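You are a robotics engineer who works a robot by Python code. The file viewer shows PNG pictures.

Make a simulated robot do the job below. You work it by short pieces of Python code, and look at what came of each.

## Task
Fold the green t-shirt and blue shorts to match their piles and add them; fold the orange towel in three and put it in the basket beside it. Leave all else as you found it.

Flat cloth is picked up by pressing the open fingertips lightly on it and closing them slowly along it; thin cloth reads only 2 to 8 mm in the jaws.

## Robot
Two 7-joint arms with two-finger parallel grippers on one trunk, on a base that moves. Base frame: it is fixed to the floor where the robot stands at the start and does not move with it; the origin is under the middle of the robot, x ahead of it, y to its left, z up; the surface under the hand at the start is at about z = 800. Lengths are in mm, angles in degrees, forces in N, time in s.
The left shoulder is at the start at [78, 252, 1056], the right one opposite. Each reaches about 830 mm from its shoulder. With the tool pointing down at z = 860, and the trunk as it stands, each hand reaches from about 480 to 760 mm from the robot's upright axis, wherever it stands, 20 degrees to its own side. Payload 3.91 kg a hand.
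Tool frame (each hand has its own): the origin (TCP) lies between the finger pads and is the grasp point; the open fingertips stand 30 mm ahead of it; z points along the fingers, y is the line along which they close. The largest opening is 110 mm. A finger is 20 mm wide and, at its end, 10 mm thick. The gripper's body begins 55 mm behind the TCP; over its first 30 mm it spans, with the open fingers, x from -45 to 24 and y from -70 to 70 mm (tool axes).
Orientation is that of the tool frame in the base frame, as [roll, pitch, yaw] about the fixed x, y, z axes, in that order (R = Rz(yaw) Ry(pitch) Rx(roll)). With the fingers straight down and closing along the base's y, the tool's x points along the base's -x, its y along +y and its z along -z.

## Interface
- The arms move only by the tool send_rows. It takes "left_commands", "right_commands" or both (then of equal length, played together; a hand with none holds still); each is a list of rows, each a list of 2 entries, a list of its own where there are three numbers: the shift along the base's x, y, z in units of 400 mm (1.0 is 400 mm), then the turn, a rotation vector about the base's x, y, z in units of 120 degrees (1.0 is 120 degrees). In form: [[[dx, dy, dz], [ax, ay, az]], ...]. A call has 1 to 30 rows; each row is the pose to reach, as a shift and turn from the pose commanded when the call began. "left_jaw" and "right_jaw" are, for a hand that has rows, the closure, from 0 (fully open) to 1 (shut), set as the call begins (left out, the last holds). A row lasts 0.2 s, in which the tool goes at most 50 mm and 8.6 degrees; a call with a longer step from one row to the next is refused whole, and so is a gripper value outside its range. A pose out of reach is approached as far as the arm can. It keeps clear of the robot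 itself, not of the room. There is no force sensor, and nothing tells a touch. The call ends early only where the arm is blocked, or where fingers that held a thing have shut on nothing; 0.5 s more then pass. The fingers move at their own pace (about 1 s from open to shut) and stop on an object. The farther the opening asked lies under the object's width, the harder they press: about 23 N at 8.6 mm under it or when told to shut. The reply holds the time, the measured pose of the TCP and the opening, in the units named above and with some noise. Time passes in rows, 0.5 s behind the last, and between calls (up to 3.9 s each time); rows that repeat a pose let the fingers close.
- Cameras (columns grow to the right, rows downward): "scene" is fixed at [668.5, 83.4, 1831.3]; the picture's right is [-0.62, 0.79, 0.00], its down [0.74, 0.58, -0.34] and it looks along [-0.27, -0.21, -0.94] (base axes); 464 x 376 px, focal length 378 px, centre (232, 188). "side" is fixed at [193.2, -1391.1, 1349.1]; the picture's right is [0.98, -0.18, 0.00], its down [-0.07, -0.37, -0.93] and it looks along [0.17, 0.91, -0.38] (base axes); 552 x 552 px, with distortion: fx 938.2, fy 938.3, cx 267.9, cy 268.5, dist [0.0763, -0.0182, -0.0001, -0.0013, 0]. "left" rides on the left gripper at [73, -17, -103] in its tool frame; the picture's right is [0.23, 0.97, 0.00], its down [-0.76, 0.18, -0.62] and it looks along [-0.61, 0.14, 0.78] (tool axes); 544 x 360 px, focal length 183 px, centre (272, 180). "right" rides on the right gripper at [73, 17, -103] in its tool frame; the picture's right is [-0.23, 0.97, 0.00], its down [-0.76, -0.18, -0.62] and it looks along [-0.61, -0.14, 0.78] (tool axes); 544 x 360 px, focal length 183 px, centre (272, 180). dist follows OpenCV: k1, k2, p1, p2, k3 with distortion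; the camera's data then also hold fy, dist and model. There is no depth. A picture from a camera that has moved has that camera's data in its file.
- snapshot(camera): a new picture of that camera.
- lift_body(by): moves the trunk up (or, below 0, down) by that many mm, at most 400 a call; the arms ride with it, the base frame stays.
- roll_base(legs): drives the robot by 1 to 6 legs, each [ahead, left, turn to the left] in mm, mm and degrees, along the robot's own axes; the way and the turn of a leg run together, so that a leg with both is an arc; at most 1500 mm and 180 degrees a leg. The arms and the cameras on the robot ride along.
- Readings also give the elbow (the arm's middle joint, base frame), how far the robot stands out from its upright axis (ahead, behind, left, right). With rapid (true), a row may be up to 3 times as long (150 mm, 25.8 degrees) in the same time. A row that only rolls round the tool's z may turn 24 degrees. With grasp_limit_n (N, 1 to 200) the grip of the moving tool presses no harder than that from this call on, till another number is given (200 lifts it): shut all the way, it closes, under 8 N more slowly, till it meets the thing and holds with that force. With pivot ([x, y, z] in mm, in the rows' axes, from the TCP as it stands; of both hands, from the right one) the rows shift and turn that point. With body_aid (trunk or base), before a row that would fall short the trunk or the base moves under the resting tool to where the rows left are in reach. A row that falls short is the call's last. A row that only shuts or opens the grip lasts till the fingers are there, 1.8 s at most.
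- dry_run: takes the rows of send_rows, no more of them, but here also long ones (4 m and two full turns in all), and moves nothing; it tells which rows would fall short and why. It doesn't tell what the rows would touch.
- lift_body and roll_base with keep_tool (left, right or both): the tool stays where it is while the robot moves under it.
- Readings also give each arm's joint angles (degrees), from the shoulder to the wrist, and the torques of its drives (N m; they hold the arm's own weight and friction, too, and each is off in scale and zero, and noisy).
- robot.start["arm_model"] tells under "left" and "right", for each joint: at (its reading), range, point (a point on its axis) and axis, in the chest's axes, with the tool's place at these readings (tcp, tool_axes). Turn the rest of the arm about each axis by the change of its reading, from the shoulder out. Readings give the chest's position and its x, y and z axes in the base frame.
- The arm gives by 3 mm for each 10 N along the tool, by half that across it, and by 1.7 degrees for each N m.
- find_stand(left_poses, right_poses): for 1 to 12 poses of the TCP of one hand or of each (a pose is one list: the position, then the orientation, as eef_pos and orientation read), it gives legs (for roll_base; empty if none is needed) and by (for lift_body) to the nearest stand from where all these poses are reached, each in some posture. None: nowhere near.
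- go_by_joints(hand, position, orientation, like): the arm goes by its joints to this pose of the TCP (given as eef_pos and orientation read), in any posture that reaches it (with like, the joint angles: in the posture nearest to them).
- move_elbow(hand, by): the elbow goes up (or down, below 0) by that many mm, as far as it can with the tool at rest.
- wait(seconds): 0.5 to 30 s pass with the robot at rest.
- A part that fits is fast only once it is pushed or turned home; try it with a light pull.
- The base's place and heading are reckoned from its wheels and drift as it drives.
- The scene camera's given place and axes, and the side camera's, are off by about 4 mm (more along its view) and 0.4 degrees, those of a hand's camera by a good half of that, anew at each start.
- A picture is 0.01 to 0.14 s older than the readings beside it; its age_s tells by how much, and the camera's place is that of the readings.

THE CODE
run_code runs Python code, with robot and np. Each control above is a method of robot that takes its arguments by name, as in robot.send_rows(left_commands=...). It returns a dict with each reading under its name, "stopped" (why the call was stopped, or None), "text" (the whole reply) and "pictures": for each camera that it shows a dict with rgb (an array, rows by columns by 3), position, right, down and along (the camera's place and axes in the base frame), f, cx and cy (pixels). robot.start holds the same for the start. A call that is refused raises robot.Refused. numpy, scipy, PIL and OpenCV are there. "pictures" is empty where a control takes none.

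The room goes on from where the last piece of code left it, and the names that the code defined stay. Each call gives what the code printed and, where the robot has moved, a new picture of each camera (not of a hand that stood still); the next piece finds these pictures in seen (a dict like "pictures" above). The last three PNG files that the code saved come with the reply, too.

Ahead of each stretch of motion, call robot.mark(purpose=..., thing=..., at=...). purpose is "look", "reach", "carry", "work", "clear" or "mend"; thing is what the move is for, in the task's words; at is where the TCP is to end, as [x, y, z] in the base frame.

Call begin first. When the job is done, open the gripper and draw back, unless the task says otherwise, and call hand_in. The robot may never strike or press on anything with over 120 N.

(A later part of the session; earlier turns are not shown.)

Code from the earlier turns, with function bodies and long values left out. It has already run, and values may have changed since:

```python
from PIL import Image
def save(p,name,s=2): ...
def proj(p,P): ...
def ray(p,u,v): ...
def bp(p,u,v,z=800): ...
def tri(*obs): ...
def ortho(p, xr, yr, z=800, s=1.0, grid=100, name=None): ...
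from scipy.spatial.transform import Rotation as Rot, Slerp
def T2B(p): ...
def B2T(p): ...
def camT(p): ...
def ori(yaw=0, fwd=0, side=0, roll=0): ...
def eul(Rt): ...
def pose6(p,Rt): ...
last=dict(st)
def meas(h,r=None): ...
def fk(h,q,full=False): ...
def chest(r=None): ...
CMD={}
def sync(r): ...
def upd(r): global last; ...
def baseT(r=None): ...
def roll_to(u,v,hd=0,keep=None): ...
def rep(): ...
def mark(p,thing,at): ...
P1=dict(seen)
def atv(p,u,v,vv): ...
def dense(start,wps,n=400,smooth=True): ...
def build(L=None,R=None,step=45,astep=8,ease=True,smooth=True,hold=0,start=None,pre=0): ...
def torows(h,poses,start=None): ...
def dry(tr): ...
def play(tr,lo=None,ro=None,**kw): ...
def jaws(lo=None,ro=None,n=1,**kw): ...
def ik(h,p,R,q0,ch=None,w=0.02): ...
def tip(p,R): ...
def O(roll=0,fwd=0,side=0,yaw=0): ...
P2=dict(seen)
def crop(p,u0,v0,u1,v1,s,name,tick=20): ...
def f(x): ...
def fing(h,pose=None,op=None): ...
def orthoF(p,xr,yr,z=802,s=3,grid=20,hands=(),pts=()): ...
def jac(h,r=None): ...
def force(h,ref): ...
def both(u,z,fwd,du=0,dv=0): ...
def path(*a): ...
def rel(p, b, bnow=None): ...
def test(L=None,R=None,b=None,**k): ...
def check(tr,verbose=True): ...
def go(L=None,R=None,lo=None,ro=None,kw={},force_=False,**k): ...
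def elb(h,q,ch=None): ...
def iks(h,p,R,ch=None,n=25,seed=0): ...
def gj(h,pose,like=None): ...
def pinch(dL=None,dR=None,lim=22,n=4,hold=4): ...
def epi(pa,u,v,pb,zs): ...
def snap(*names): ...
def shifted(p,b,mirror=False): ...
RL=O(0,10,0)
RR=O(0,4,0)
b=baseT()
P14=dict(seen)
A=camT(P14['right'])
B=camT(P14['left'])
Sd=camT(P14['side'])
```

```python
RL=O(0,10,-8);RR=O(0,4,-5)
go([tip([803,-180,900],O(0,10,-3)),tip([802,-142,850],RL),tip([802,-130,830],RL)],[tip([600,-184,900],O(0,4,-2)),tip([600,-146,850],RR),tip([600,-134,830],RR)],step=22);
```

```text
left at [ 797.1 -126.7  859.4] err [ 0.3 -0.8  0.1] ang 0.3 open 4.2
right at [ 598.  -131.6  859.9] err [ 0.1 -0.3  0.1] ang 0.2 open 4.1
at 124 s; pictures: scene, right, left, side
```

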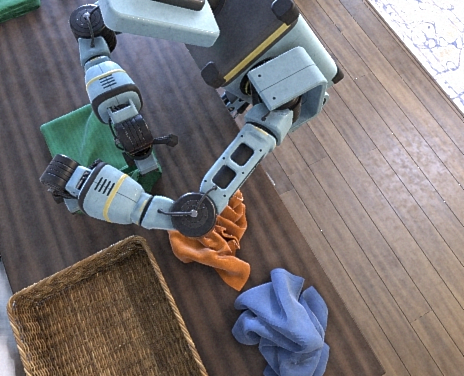

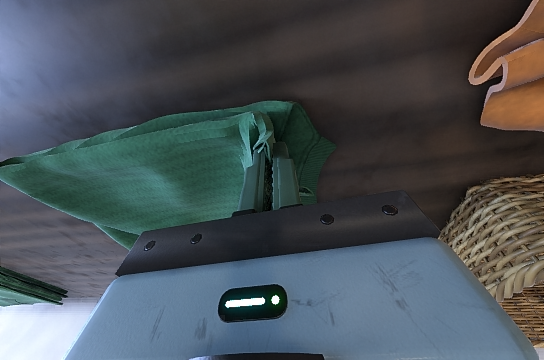

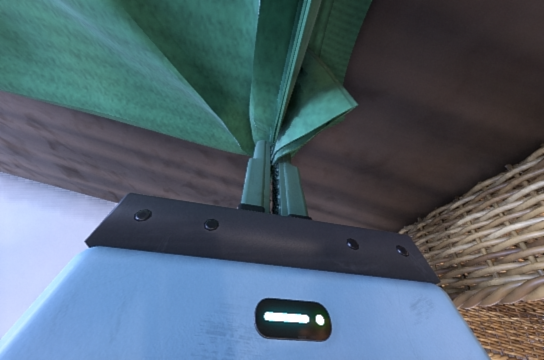

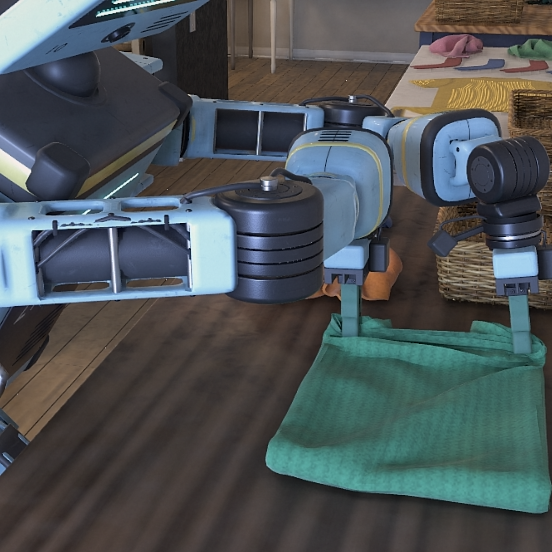

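```python
mark('clear','green t-shirt',[700,-300,990])
jaws(34,34)
go([tip([802,-90,832],RL),tip([802,-82,870],RL),tip([800,-200,950],O(0,10)),tip([795,-330,950],O(0,12))],[tip([600,-96,832],RR),tip([600,-92,870],RR),tip([600,-210,950],O(0,4)),tip([595,-340,950],O(0,4))],step=32); rep()
```

```text
left at [ 797.1 -126.6  859.6] err [ 0.3 -0.7  0.3] ang 0.3 open 34.2
right at [ 598.  -131.8  859.9] err [ 0.1 -0.4  0.1] ang 0.2 open 34.2
13 rows right hand would fall short: row 1, 2, 3, 4, 5 (row 1: the arm would meet the robot's body; short by 17.0 mm and 0.0 degrees; another posture of the arm reaches the last pose; with body_aid the robot looks for a place from which the rows are in reach)
Traceback (most recent call last):
  File "code69", line 4, in <module>
    go([tip([802,-90,832],RL),tip([802,-82,870],RL),tip([800,-200,950],O(0,10)),tip([795,-330,950],O(0,12))],[tip([600,-96,832],RR),tip([600,-92,870],RR),tip([600,-210,950],O(0,4)),tip([595,-340,950],O(0,4))],step=32); rep()
    ~~^^^^^^^^^^^^^^^^^^^^^^^^^^^^^^^^^^^^^^^^^^^^^^^^^^^^^^^^^^^^^^^^^^^^^^^^^^^^^^^^^^^^^^^^^^^^^^^^^^^^^^^^^^^^^^^^^^^^^^^^^^^^^^^^^^^^^^^^^^^^^^^^^^^^^^^^^^^^^^^^^^^^^^^^^^^^^^^^^^^^^^^^^^^^^^^^^^^^^^^^^^^^^^^^^^^
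  File "code25", line 10, in go
    if not check(tr) and not force_: raise RuntimeError('not in reach; nothing moved')
                                     ^^^^^^^^^^^^^^^^^^^^^^^^^^^^^^^^^^^^^^^^^^^^^^^^^
RuntimeError: not in reach; nothing moved
at 125 s; pictures: scene, right, left, side
```

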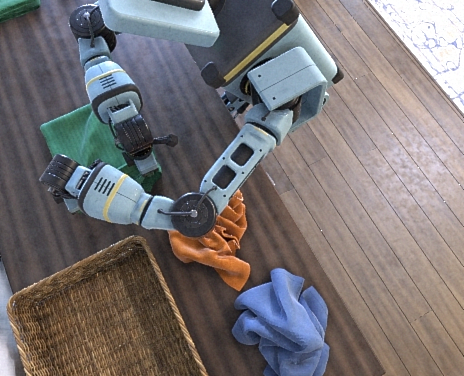

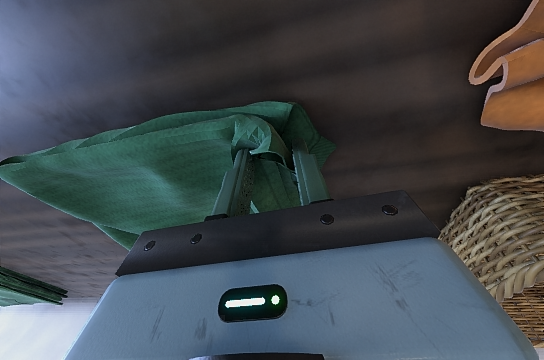

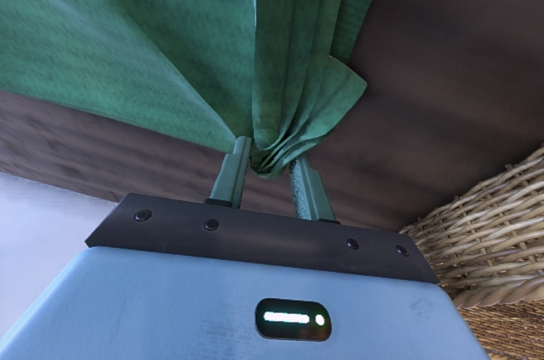

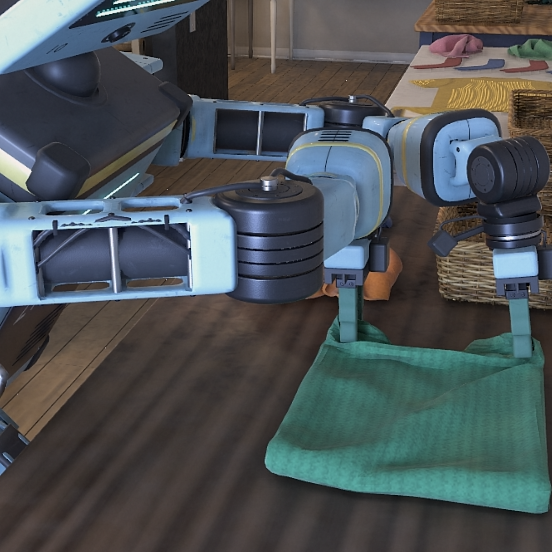

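```python
go([tip([802,-90,832],O(0,10,0)),tip([802,-82,870],O(0,10,2)),tip([800,-200,950],O(0,10)),tip([795,-330,950],O(0,12))],[tip([600,-98,832],O(0,4,6)),tip([600,-94,870],O(0,4,9)),tip([600,-210,950],O(0,4,3)),tip([595,-340,950],O(0,4))],step=32); rep()
```

```text
left at [ 788.4 -330.1  979.7] err [-0.4 -0.1  0.4] ang 0.3 open 34.2
right at [ 592.6 -340.1  980.1] err [-0.3 -0.1  0.2] ang 0.3 open 34.2
left [ 788.4 -330.1  979.7] z [ 0.2  0.  -1. ] y [-0.  1.  0.] open 34.2 q [130, -4, -80, 56, 80, -96, 59] elb [ 576.  -83. 1103.]
right [ 592.6 -340.1  980.1] z [ 0.1  0.  -1. ] y [-0.  1.  0.] open 34.2 q [130, 24, -78, 114, 98, -101, 91] elb [ 559. -642. 1106.]
t 127.9 base [ 167.8 -278.    -0.2] chest [ 232. -281. 1068.] out [650.0, 310.0, 310.0, 420.0] trunk [-320.0, 195.0]
at 128 s; pictures: scene, right, left, side
```

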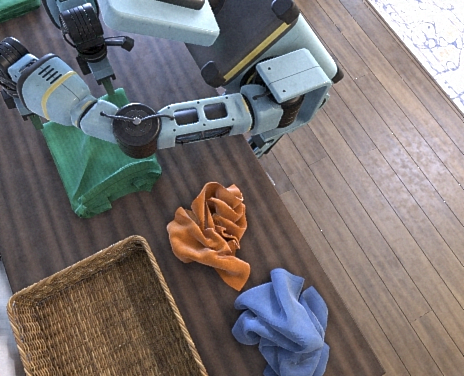

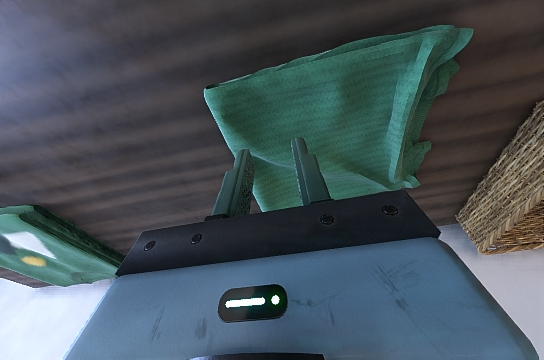

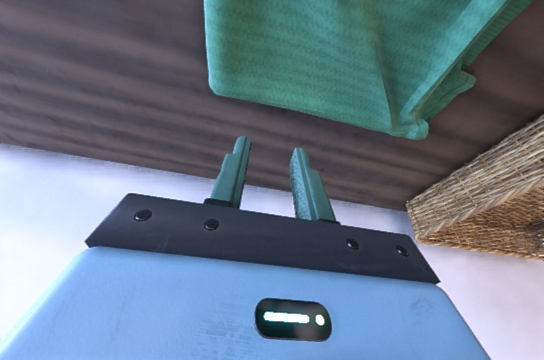

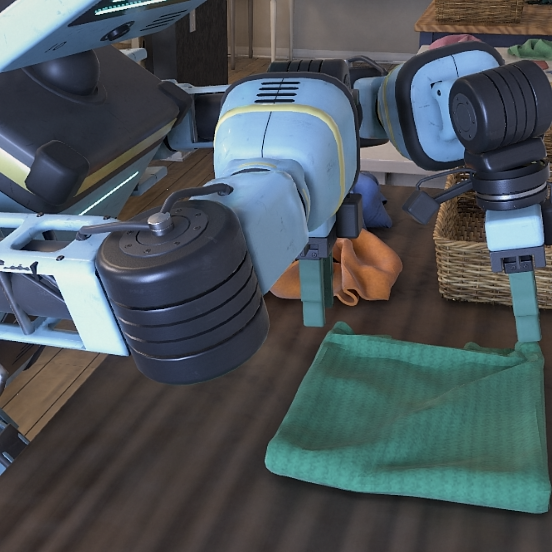

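```python
P15=dict(seen)
ims=[orthoF(P15[k],(500,900),(-480,-30),z=815,s=1.2,grid=50) for k in('scene','right','left')]
Image.fromarray(np.hstack(ims)).save('a.png')
A=camT(P15['right']);B=camT(P15['left']);Sd=camT(P15['side'])
print('fold near',tri((A,204,92),(Sd,265,462)),'far',tri((B,210,90),(Sd,550,505)))
```

```text
fold near (array([ 564.7, -423.1,  822.7]), [3.717251981888971, 3.717251981888907]) far (array([ 829.4, -415.2,  815. ]), [1.1772288787041314, 1.177228878704532])
at 128 s; pictures: a.png
```

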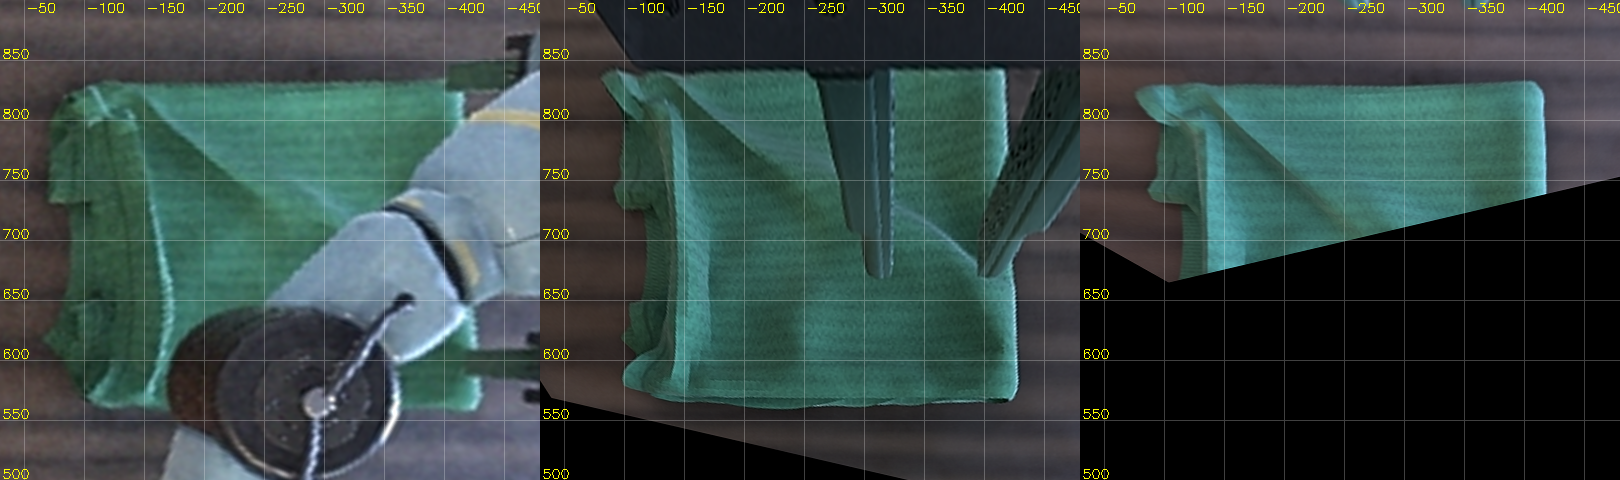

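```python
mark('work','green t-shirt',[695,-85,850])
Rc_=O(-80,0,0)
go([tip([760,-250,930],O(-30,6)),tip([700,-200,870],Rc_),tip([698,-190,828],Rc_),tip([698,-150,824],Rc_),tip([698,-110,820],Rc_),tip([698,-85,818],Rc_),tip([698,-75,850],Rc_),tip([740,-180,930],O(-50,5))],
   [tip([590,-400,950],O(0,4)),tip([590,-440,950],O(0,4))]+[tip([590,-440,950],O(0,4))]*6,lo=85,step=25)
```

```text
left at [ 737.5 -180.7  960. ] err [ 0.1 -0.7  0.1] ang 0.4 open 85.2
right at [ 588.2 -440.5  980. ] err [ 0.3 -0.5  0.1] ang 0.3 open 34.2
at 133 s; pictures: scene, right, left, side
```

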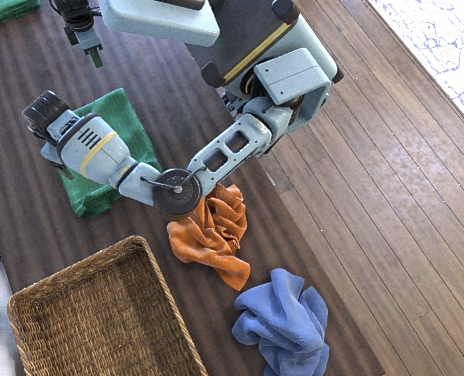

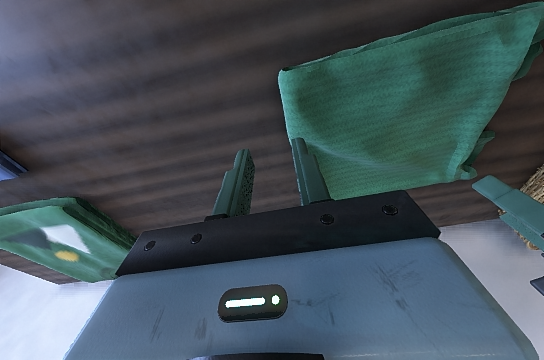

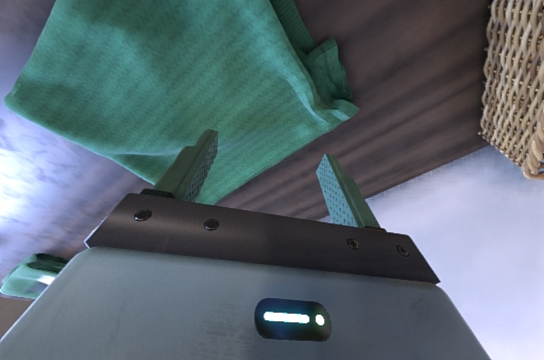

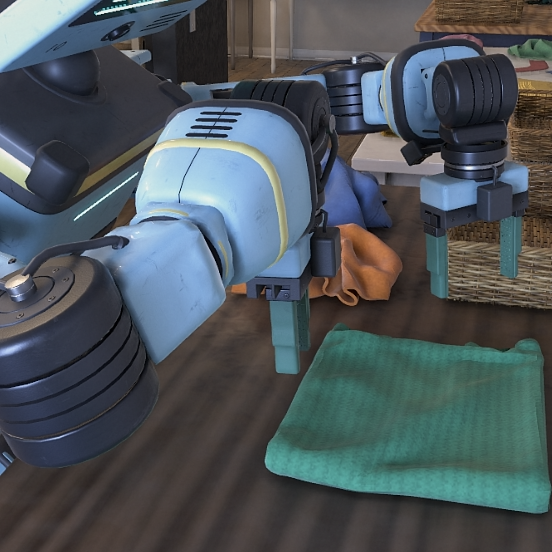

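```python
a=crop(P2['right'],0,30,140,220,4,None); b=crop(P1['right'],0,60,160,250,4,None)
Image.fromarray(np.hstack([a,b])).save('a.png')
A=camT(P2['right']);B=camT(P1['right'])
print([bp(A,*q,0) for q in((2,84),(48,117),(78,113))],[bp(B,*q,0) for q in((2,100),(30,124))])
```

```text
[array([  799. , -2533.8,     0. ]), array([ 1039.1, -2562.9,     0. ]), array([ 1066.5, -2341.6,     0. ])] [array([  209., -2534.,     0.]), array([  367.8, -2521. ,     0. ])]
at 133 s; pictures: a.png
```

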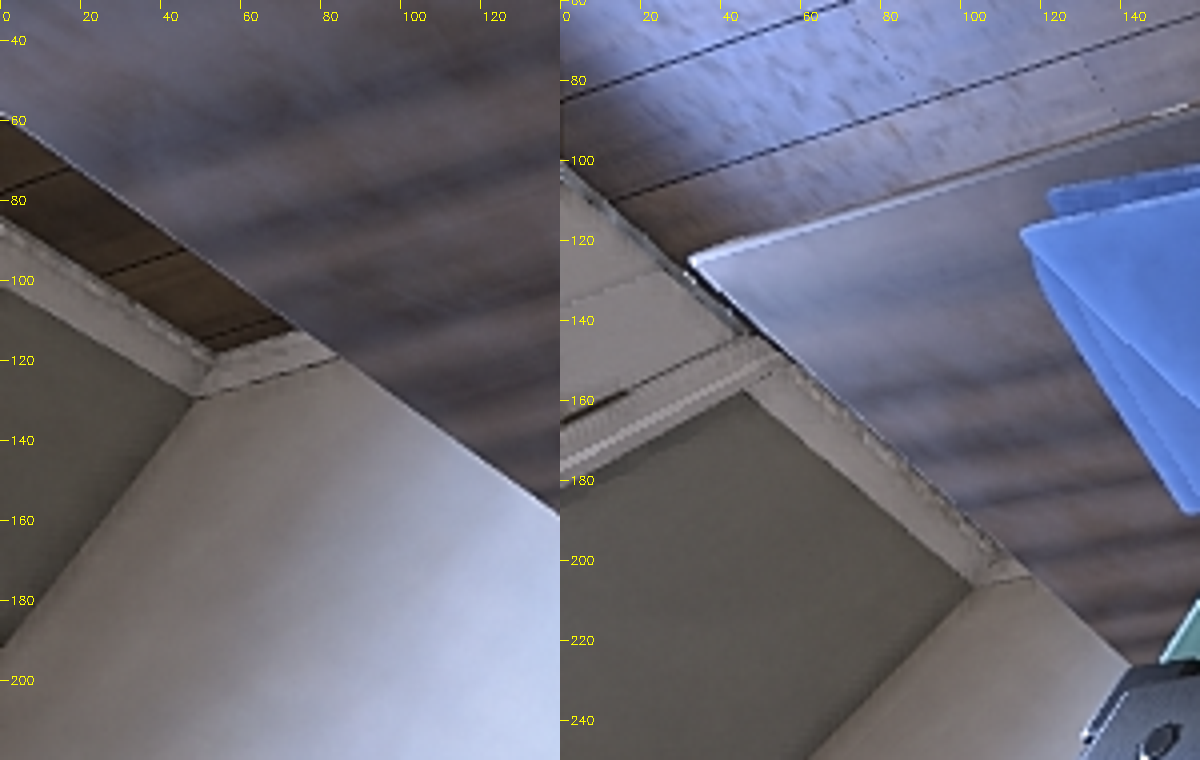

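```python
mark('reach','green t-shirt',[795,-400,885])
roll_to(175,-400,0)
go([tip([780,-380,920],O(-115,4)),tip([795,-402,860],O(-180,6))],[tip([595,-450,920],O(0,0)),tip([600,-410,860],O(0,0))],lo=56,ro=56); rep()
```

```text
base [ 176.3 -404.6    0.1] None
left at [ 791.8 -402.6  889.6] err [-0.1 -0.6 -0.2] ang 0.3 open 56.1
right at [ 599.9 -411.   889.7] err [-0.1 -1.  -0.3] ang 0.4 open 56.1
left [ 791.8 -402.6  889.6] z [ 0.1 -0.  -1. ] y [-0. -1.  0.] open 56.1 q [122, 5, -85, 64, 82, -91, -121] elb [ 590. -154. 1057.]
right [ 599.9 -411.   889.7] z [ 0.  0. -1.] y [-0.  1.  0.] open 56.1 q [122, 16, -85, 109, 90, -94, 92] elb [ 585. -718. 1055.]
t 139.2 base [ 176.4 -405.     0.1] chest [ 239. -405. 1068.] out [700.0, 310.0, 320.0, 370.0] trunk [-319.0, 195.0]
at 139 s; pictures: scene, right, left, side
```

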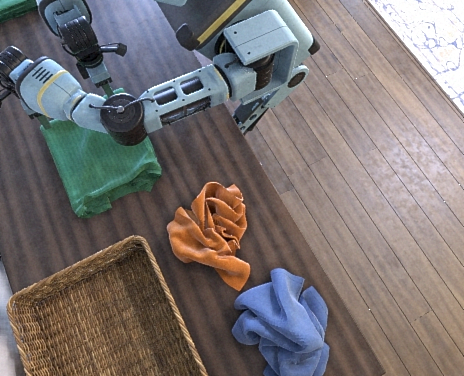

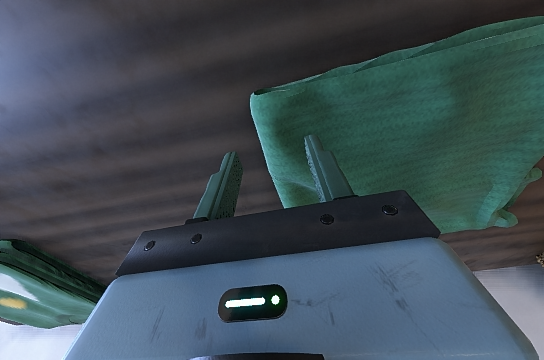

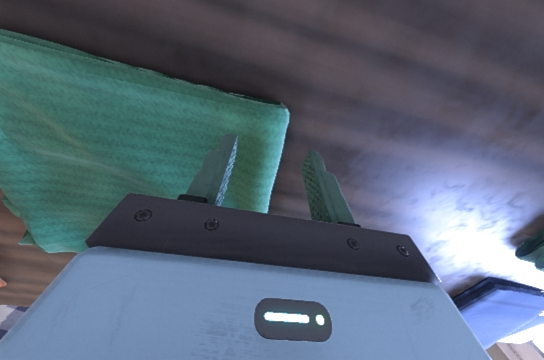

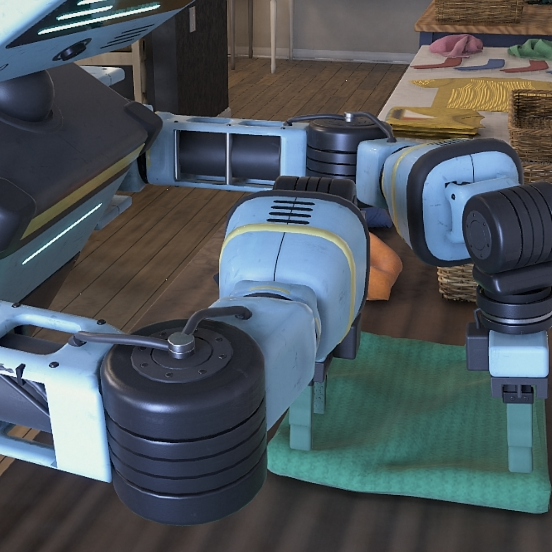

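```python
P16=dict(seen)
a=orthoF(P16['left'],(690,880),(-480,-320),z=812,s=3,hands=['left']);b=orthoF(P16['right'],(510,700),(-480,-320),z=812,s=3,hands=['right'])
Image.fromarray(np.hstack([a,b])).save('a.png')
```

```text
at 139 s; pictures: a.png
```

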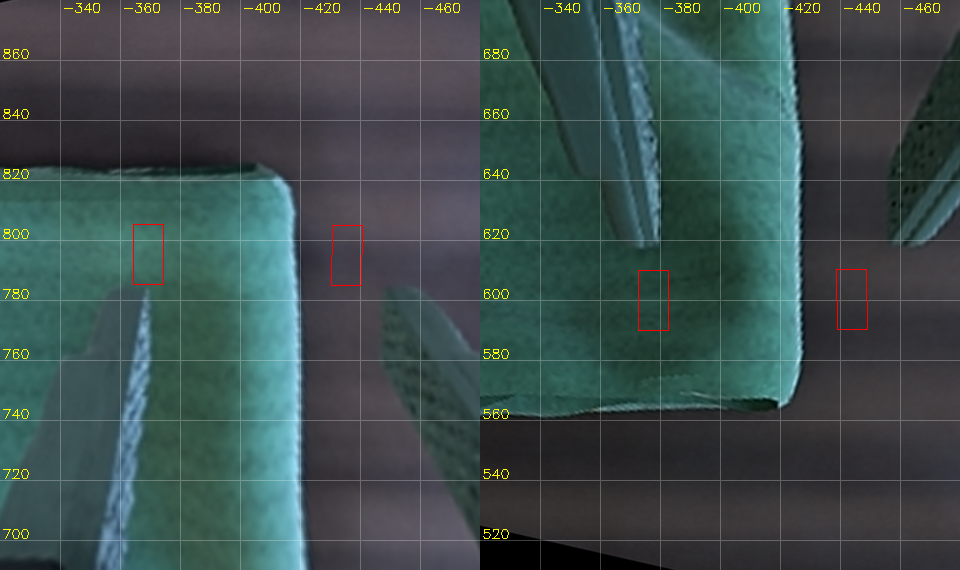

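```python
RL=O(-180,4,6);RR=O(0,0,6)
go([tip([790,-395,825],RL)],[tip([598,-404,825],RR)],step=25)
ref=dict(last)
go([tip([790,-395,803],RL)],[tip([598,-404,803.5],RR)],step=10)
print(force('left',ref),force('right',ref))
```

```text
left at [ 787.9 -398.7  854.8] err [ 0.  -0.6  0. ] ang 0.3 open 56.1
right at [ 597.9 -407.5  854.2] err [-0.1 -0.4 -0.6] ang 0.2 open 56.1
left at [ 787.9 -399.   833.8] err [-0.  -0.8  1. ] ang 0.4 open 55.9
right at [ 597.8 -407.7  834.2] err [-0.2 -0.6  0.9] ang 0.1 open 56.1
[-0.6  1.1  3.8] [1.4 1.3 2.9]
at 141 s; pictures: scene, right, left, side
```

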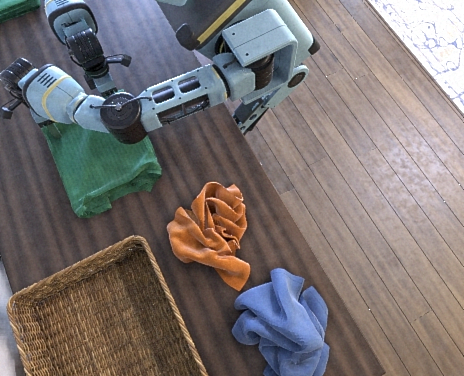

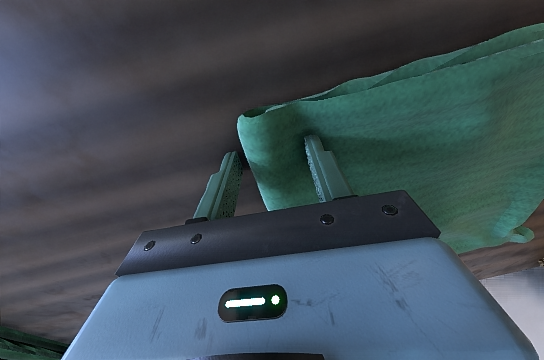

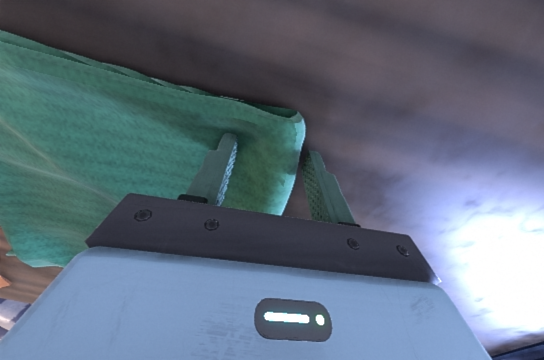

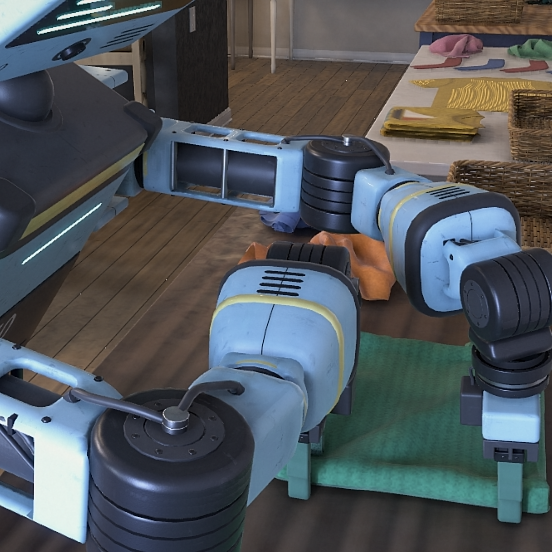

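```python
pinch([0,18,-2.5],[0,18,-2.5],n=5,hold=4);
```

```text
left at [ 786.5 -383.3  834.8] err [-1.4 -3.2  4.5] ang 0.3 open 12.2
right at [ 597.5 -391.1  835.4] err [-0.5 -2.   4.6] ang 0.3 open 8.0
at 143 s; pictures: scene, right, left, side
```

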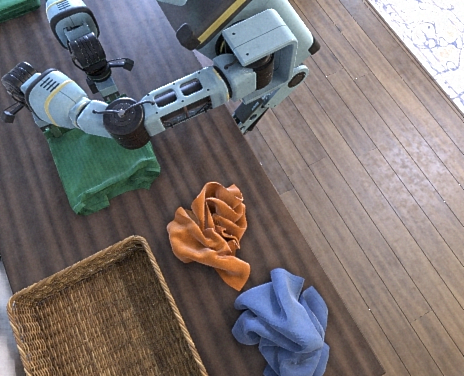

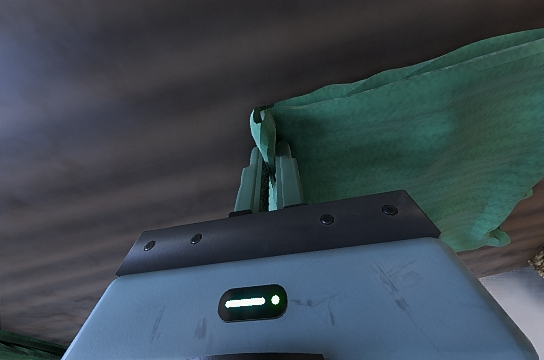

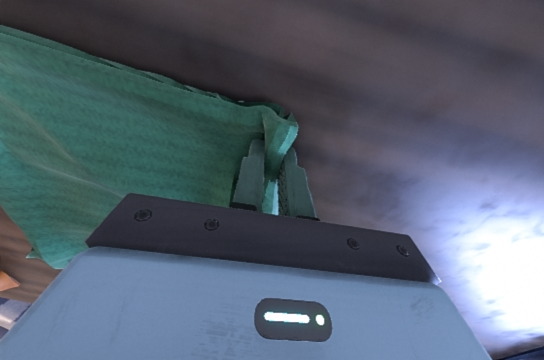

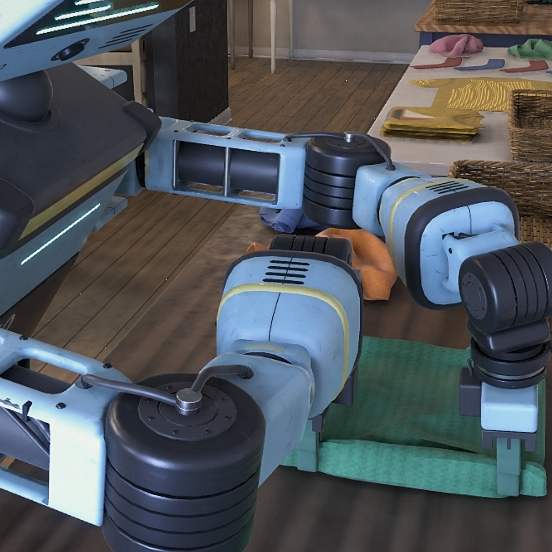

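```python
def pk(cu,cv,z,psi,tl,half=96.5,fw=0):
    Rz=Rot.from_euler('z',psi,degrees=True).as_matrix(); Ry=Rot.from_euler('y',-fw,degrees=True).as_matrix()
    d=Rz@np.array([half,0,0]);c=np.array([cu,cv,z])
    return tip(c+d,Ry@Rz@O(-180,0,-tl)),tip(c-d,Ry@Rz@O(0,0,-tl))
def pks(*a):
    w=[pk(*x) for x in a]; return [x[0] for x in w],[x[1] for x in w]
W=pks((694,-385,850,3,-3,96.5,3),(700,-395,930,15,2,96.5,5),(725,-420,1010,45,12,96.5,8),(770,-430,1090,75,30,96.5,4),(810,-420,1170,90,48,96.5,0))
print(np.round(W[0][-1][1]-O(-90,48),3).max(),np.round(W[1][-1][1]-O(90,48),3).max())
mark('carry','green t-shirt',[690,-1021,870])
go(*W,step=28,astep=6,kw=dict(grasp_limit_n=200)); rep()
```

```text
0.0 0.0
left at [ 787.4 -324.4 1190.5] err [-0.3 -0.9  0.4] ang 0.2 open 9.9
right at [ 787.9 -517.  1189.2] err [ 0.2 -0.5 -0.9] ang 0.1 open 7.5
left [ 787.4 -324.4 1190.5] z [ 0.7  0.  -0.7] y [0.7 0.  0.7] open 9.9 q [145, 21, -75, 89, 66, -95, -26] elb [ 549.  -61. 1189.]
right [ 787.9 -517.  1189.2] z [ 0.7 -0.  -0.7] y [-0.7  0.  -0.7] open 7.5 q [150, 27, -82, 92, 72, -89, -26] elb [ 528. -780. 1206.]
t 147.6 base [ 176.4 -405.     0.1] chest [ 239. -404. 1068.] out [640.0, 310.0, 420.0, 450.0] trunk [-319.0, 195.0]
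at 148 s; pictures: scene, right, left, side
```

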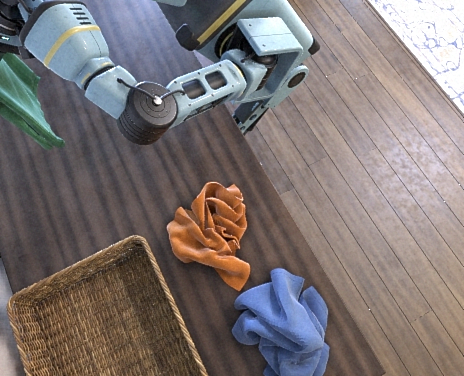

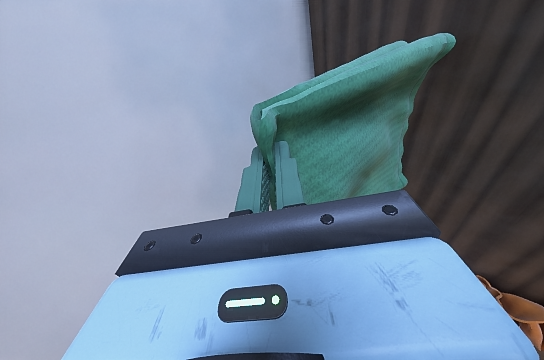

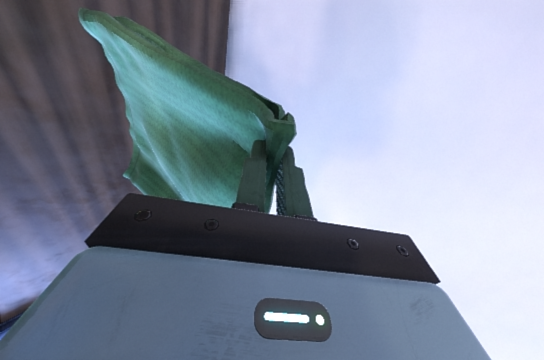

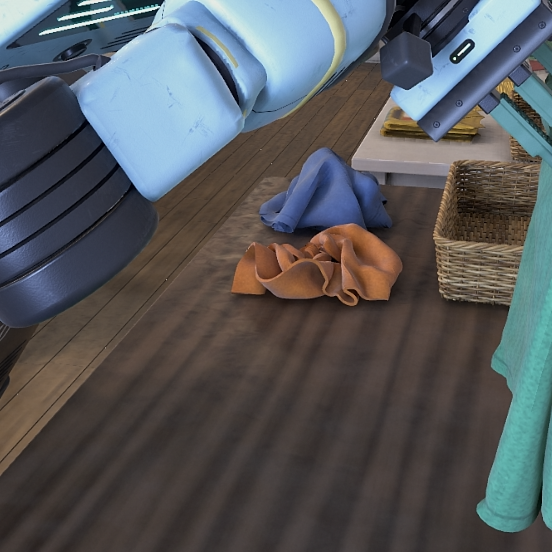

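```python
P17=dict(seen);A=camT(P17['right']);B=camT(P17['left']);Sd=camT(P17['side']);Sc=camT(P17['scene'])
print(tri((A,455,38),(Sd,488,525)),tri((B,81,12),(Sd,493,366)),tri((B,124,176),(Sd,488,525)),tri((A,407,187),(Sd,493,366)))
roll_to(185,-1008,0); rep()
```

```text
(array([ 772.8, -531.1,  867.8]), [1.7341996387550016, 1.7341996387550327]) (array([ 768.9, -282.2,  882.5]), [1.1661336542873277, 1.1661336542874217]) (array([ 766.5, -537.2,  871.6]), [7.869706564775967, 7.869706564776052]) (array([ 771.4, -274.4,  879.2]), [1.2867837038782806, 1.286783703878178])
base [  180.9 -1007.9    -0.4] None
left [ 791.2 -932.7 1189.7] z [ 0.7 -0.  -0.7] y [ 0.7 -0.   0.7] open 9.9 q [145, 21, -75, 89, 66, -95, -26] elb [ 555. -667. 1189.]
right [  789.7 -1125.8  1189.2] z [ 0.7 -0.  -0.7] y [-0.7  0.  -0.7] open 7.5 q [150, 27, -82, 92, 72, -89, -26] elb [  527. -1385.  1206.]
t 156.4 base [  180.9 -1007.9    -0.4] chest [  242. -1007.  1068.] out [640.0, 310.0, 420.0, 450.0] trunk [-320.0, 195.0]
at 157 s; pictures: scene, right, left, side
```

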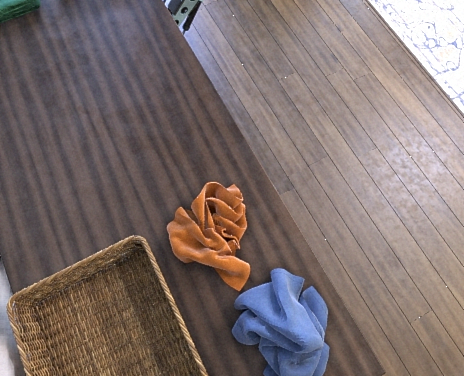

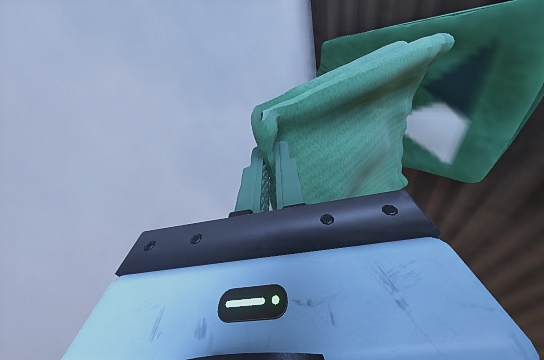

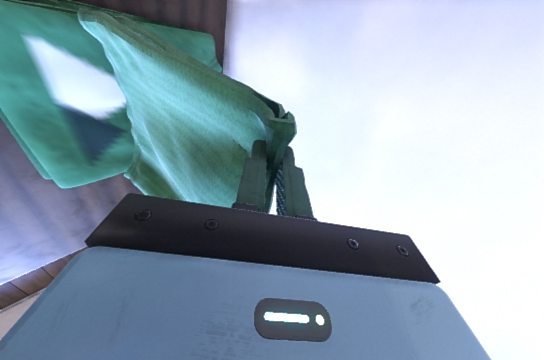

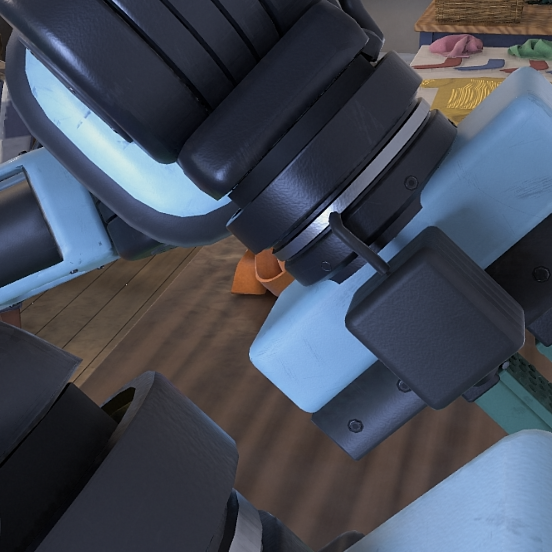

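```python
P18=dict(seen)
ims=[orthoF(P18[k],(600,1120),(-1250,-800),z=828,s=1.5,grid=50) for k in('left','right')]
Image.fromarray(np.hstack(ims)).save('a.png')
A=camT(P18['right']);B=camT(P18['left'])
print('wall', bp(A,309,0,800),bp(A,315,60,800),bp(B,227,5,800),bp(B,224,60,800))
```

```text
wall [ 1057.3 -1239.7   800. ] [ 1054.2 -1125.1   800. ] [1041.8 -834.1  800. ] [1041.6 -937.4  800. ]
at 157 s; pictures: a.png
```

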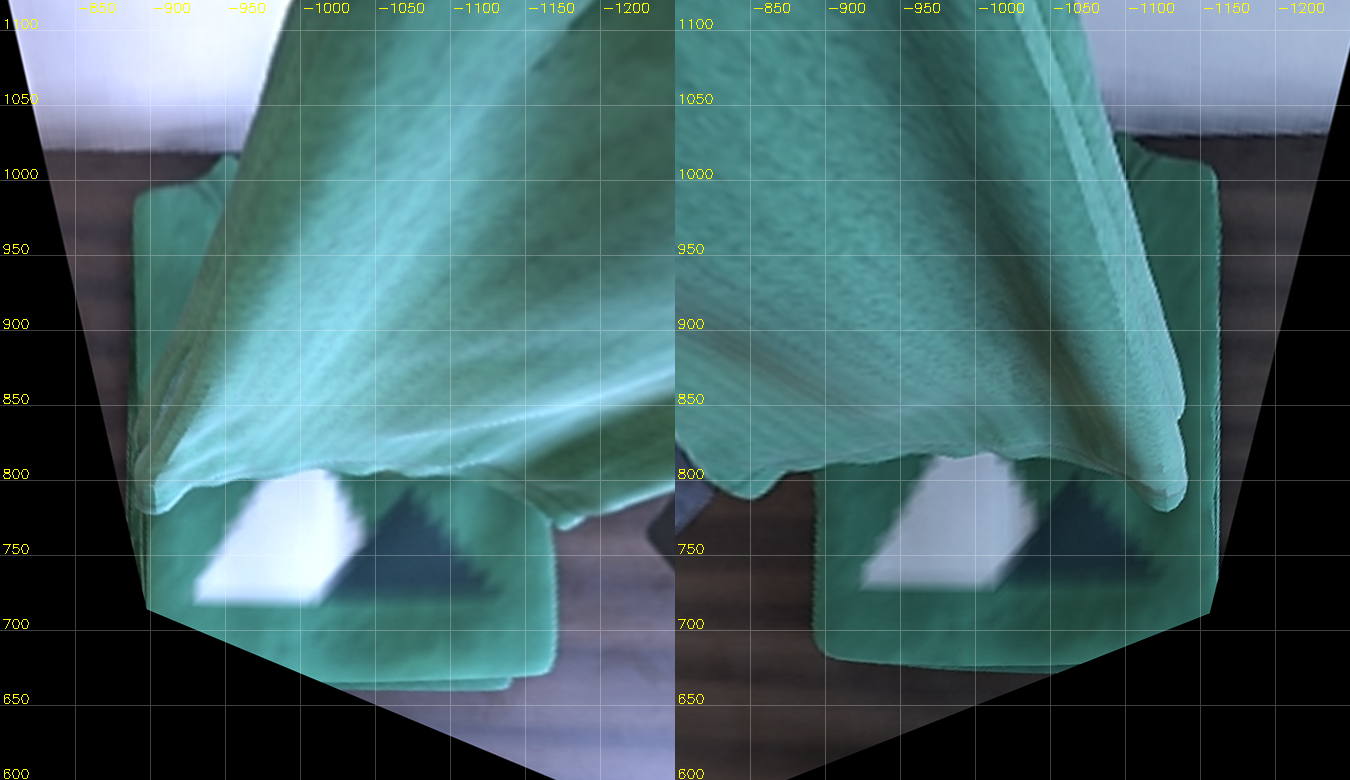

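```python
def swing(us,zs,u0,z0,w=7.2,ze=.06,off=-25,zt=1138):
    t=np.arange(0,.2*len(us)+.6,.002);tk=np.arange(len(us)+1)*.2
    U=np.interp(t,tk,np.r_[u0,us]);Z=np.interp(t,tk,np.r_[z0,zs])
    def lag(x):
        for _ in range(2):
            y=np.empty_like(x);y[0]=x[0]
            for i in range(1,len(x)):y[i]=y[i-1]+(x[i]-y[i-1])*.002/.08
            x=y
        return x
    U=lag(U);Z=lag(Z);a=np.gradient(np.gradient(U,t),t);q=v=0;out=[]
    for i in range(len(t)):
        v+=(-a[i]-2*ze*w*v-w*w*q)*.002;q+=v*.002;out.append(U[i]+1.5*q+off)
    i=np.argmax(Z<zt);return round(U.max()),round(U[i]),round(out[i]),round(max(out[:i]))
u0=813
du=[8,17,27,37,46,48,22,-25,-34,-34,-34,-32,-30,-28,-26,-24,-18,-12,-7]
dz=[0,0,-1,-2,-3,-3,-6,-20,-28,-32,-32,-32,-32,-30,-28,-26,-22,-14,-8]
us=u0+np.cumsum(du);zs=1170+np.cumsum(dz);print(us,zs)
for w in(6.3,7.2,8.5): print(w,swing(us,zs,u0,1170,w))
def pile_rows(us,zs,cv=-1033):
    n=len(us);L=[];R=[]
    tl=np.interp(np.arange(n),[0,6,9,n-1],[49,66,60,32])
    for i in range(n):
        c=CMD['left'][0][1]/2+CMD['right'][0][1]/2; c=c+(cv-c)*min(1,(i+1)/5)
        a,b=pk(us[i],c,zs[i],90,tl[i]);L.append(a);R.append(b)
    return dict(left=L,right=R)
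tr=pile_rows(us,zs);print(check(tr), max(np.linalg.norm(tr['left'][i+1][0]-tr['left'][i][0]) for i in range(len(us)-1)))
```

```text
[ 821  838  865  902  948  996 1018  993  959  925  891  859  829  801  775  751  733  721  714] [1170 1170 1169 1167 1164 1161 1155 1135 1107 1075 1043 1011  979  949  921  895  873  859  851]
6.3 (1007, 995, 1027, 1030)
7.2 (1007, 995, 1016, 1023)
8.5 (1007, 995, 998, 1013)
True 47.49355532445036
at 157 s; pictures: scene, side
```

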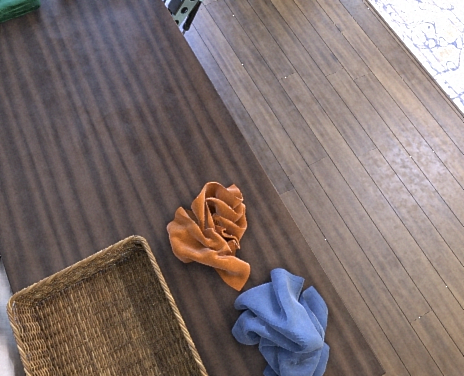

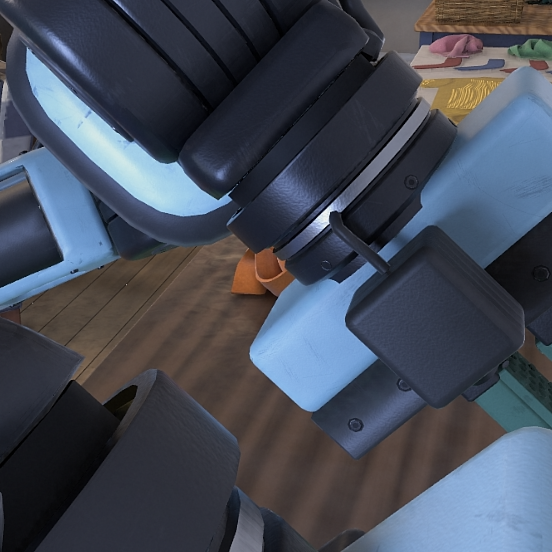

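```python
play({h:v[:16] for h,v in tr.items()}); rep()
```

```text
left at [ 730.2 -935.8  917.1] err [-0.9  0.7 -0.4] ang 0.2 open 8.7
right at [  730.9 -1128.9   917.4] err [-0.3  0.6 -0.1] ang 0.6 open 7.5
left [ 730.2 -935.8  917.1] z [ 0.7 -0.  -0.8] y [ 0.8 -0.   0.7] open 8.7 q [122, 28, -88, 117, 48, -91, -1] elb [ 571. -629. 1052.]
right [  730.9 -1128.9   917.4] z [ 0.7 -0.  -0.7] y [-0.7  0.  -0.7] open 7.5 q [127, 36, -95, 120, 50, -83, -2] elb [  542. -1430.  1077.]
t 160.5 base [  180.9 -1007.7    -0.4] chest [  242. -1006.  1068.] out [580.0, 310.0, 440.0, 490.0] trunk [-320.0, 195.0]
at 161 s; pictures: scene, right, left, side
```

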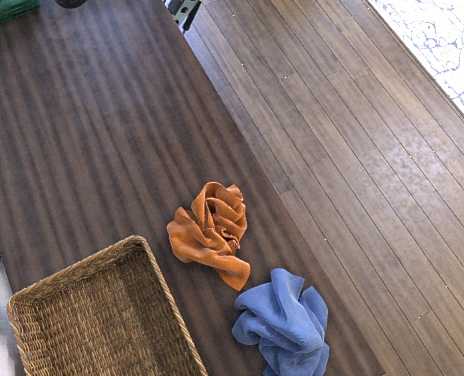

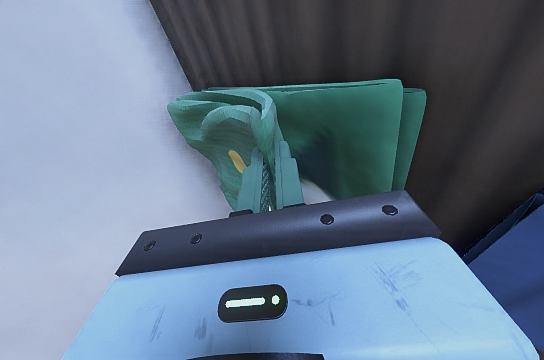

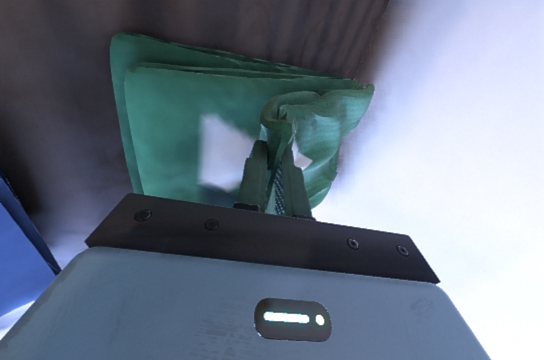

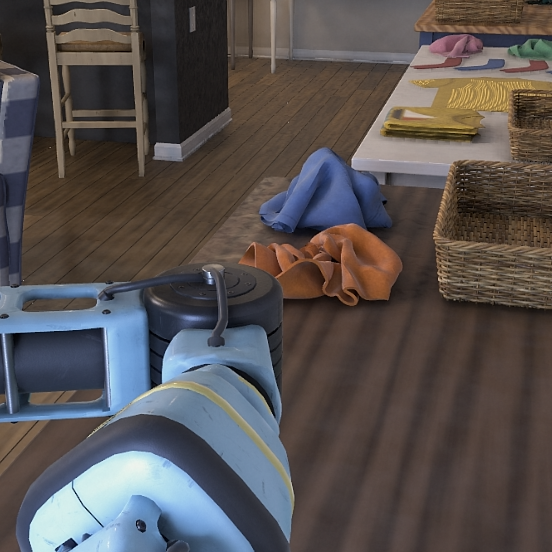

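```python
P19=dict(seen)
ims=[orthoF(P19[k],(600,1120),(-1250,-800),z=838,s=1.5,grid=50) for k in('left','right')]
Image.fromarray(np.hstack(ims)).save('a.png')
```

```text
at 161 s; pictures: a.png
```

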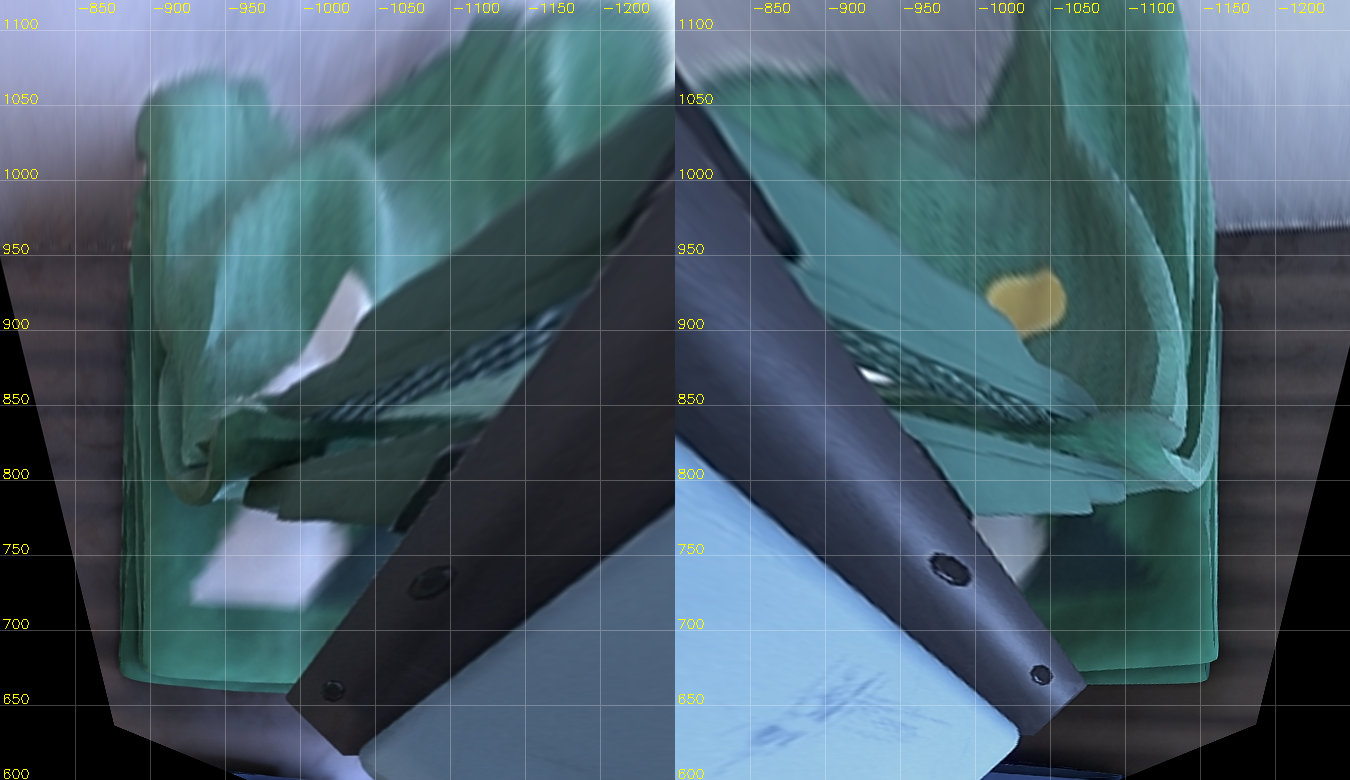

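```python
a=crop(P19['right'],150,60,320,220,5,None); b=crop(P19['left'],230,60,400,220,5,None)
Image.fromarray(np.hstack([a,b])).save('a.png')
A=camT(P19['right']);B=camT(P19['left'])
for nm,c,q in(('R',A,(168,104)),('R low',A,(190,92)),('L',B,(374,87)),('L low',B,(360,80))):
    print(nm,[bp(c,*q,z).round() for z in(828,845,860,880)])
```

```text
R [array([ 1143., -1133.,   828.]), array([ 1089., -1141.,   845.]), array([ 1041., -1147.,   860.]), array([  977., -1156.,   880.])]
R low [array([ 1001., -1157.,   828.]), array([  963., -1162.,   845.]), array([  929., -1166.,   860.]), array([  883., -1172.,   880.])]
L [array([1073., -897.,  828.]), array([1027., -893.,  845.]), array([ 986., -889.,  860.]), array([ 932., -885.,  880.])]
L low [array([ 999., -888.,  828.]), array([ 961., -885.,  845.]), array([ 927., -883.,  860.]), array([ 882., -879.,  880.])]
at 161 s; pictures: a.png
```

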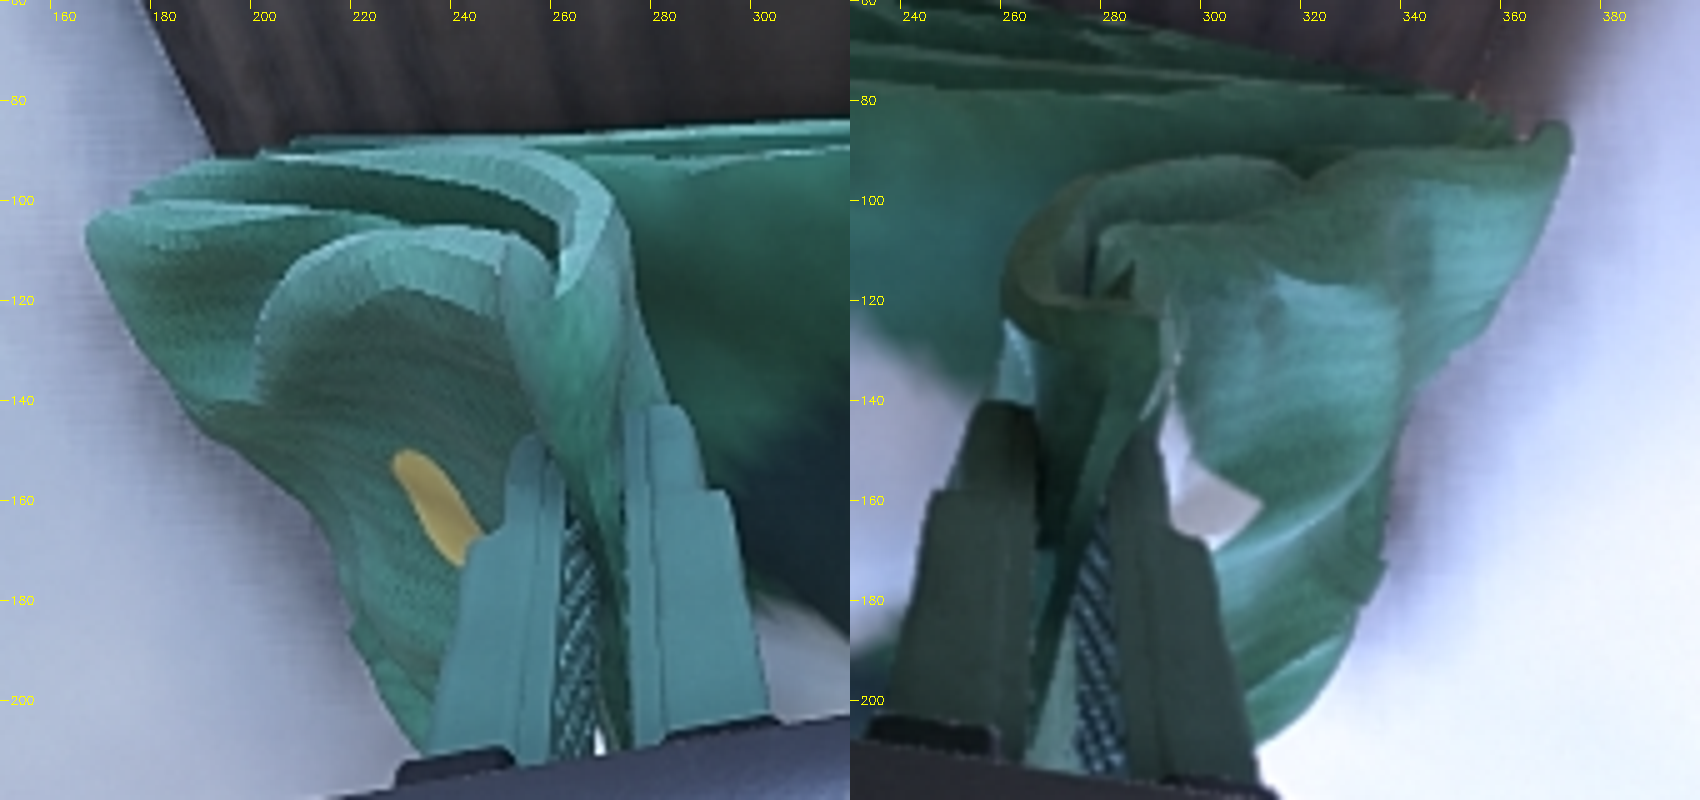

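```python
W=pks((732,-1033,880,90,42),(716,-1033,862,90,42),(708,-1033,853,90,42))
go(*W,step=14)
```

```text
left at [ 688.4 -935.9  875.9] err [0.4 0.6 0.6] ang 0.2 open 8.8
right at [  688.1 -1128.7   876.6] err [0.2 0.8 1.3] ang 0.1 open 7.7
at 163 s; pictures: scene, right, left, side
```

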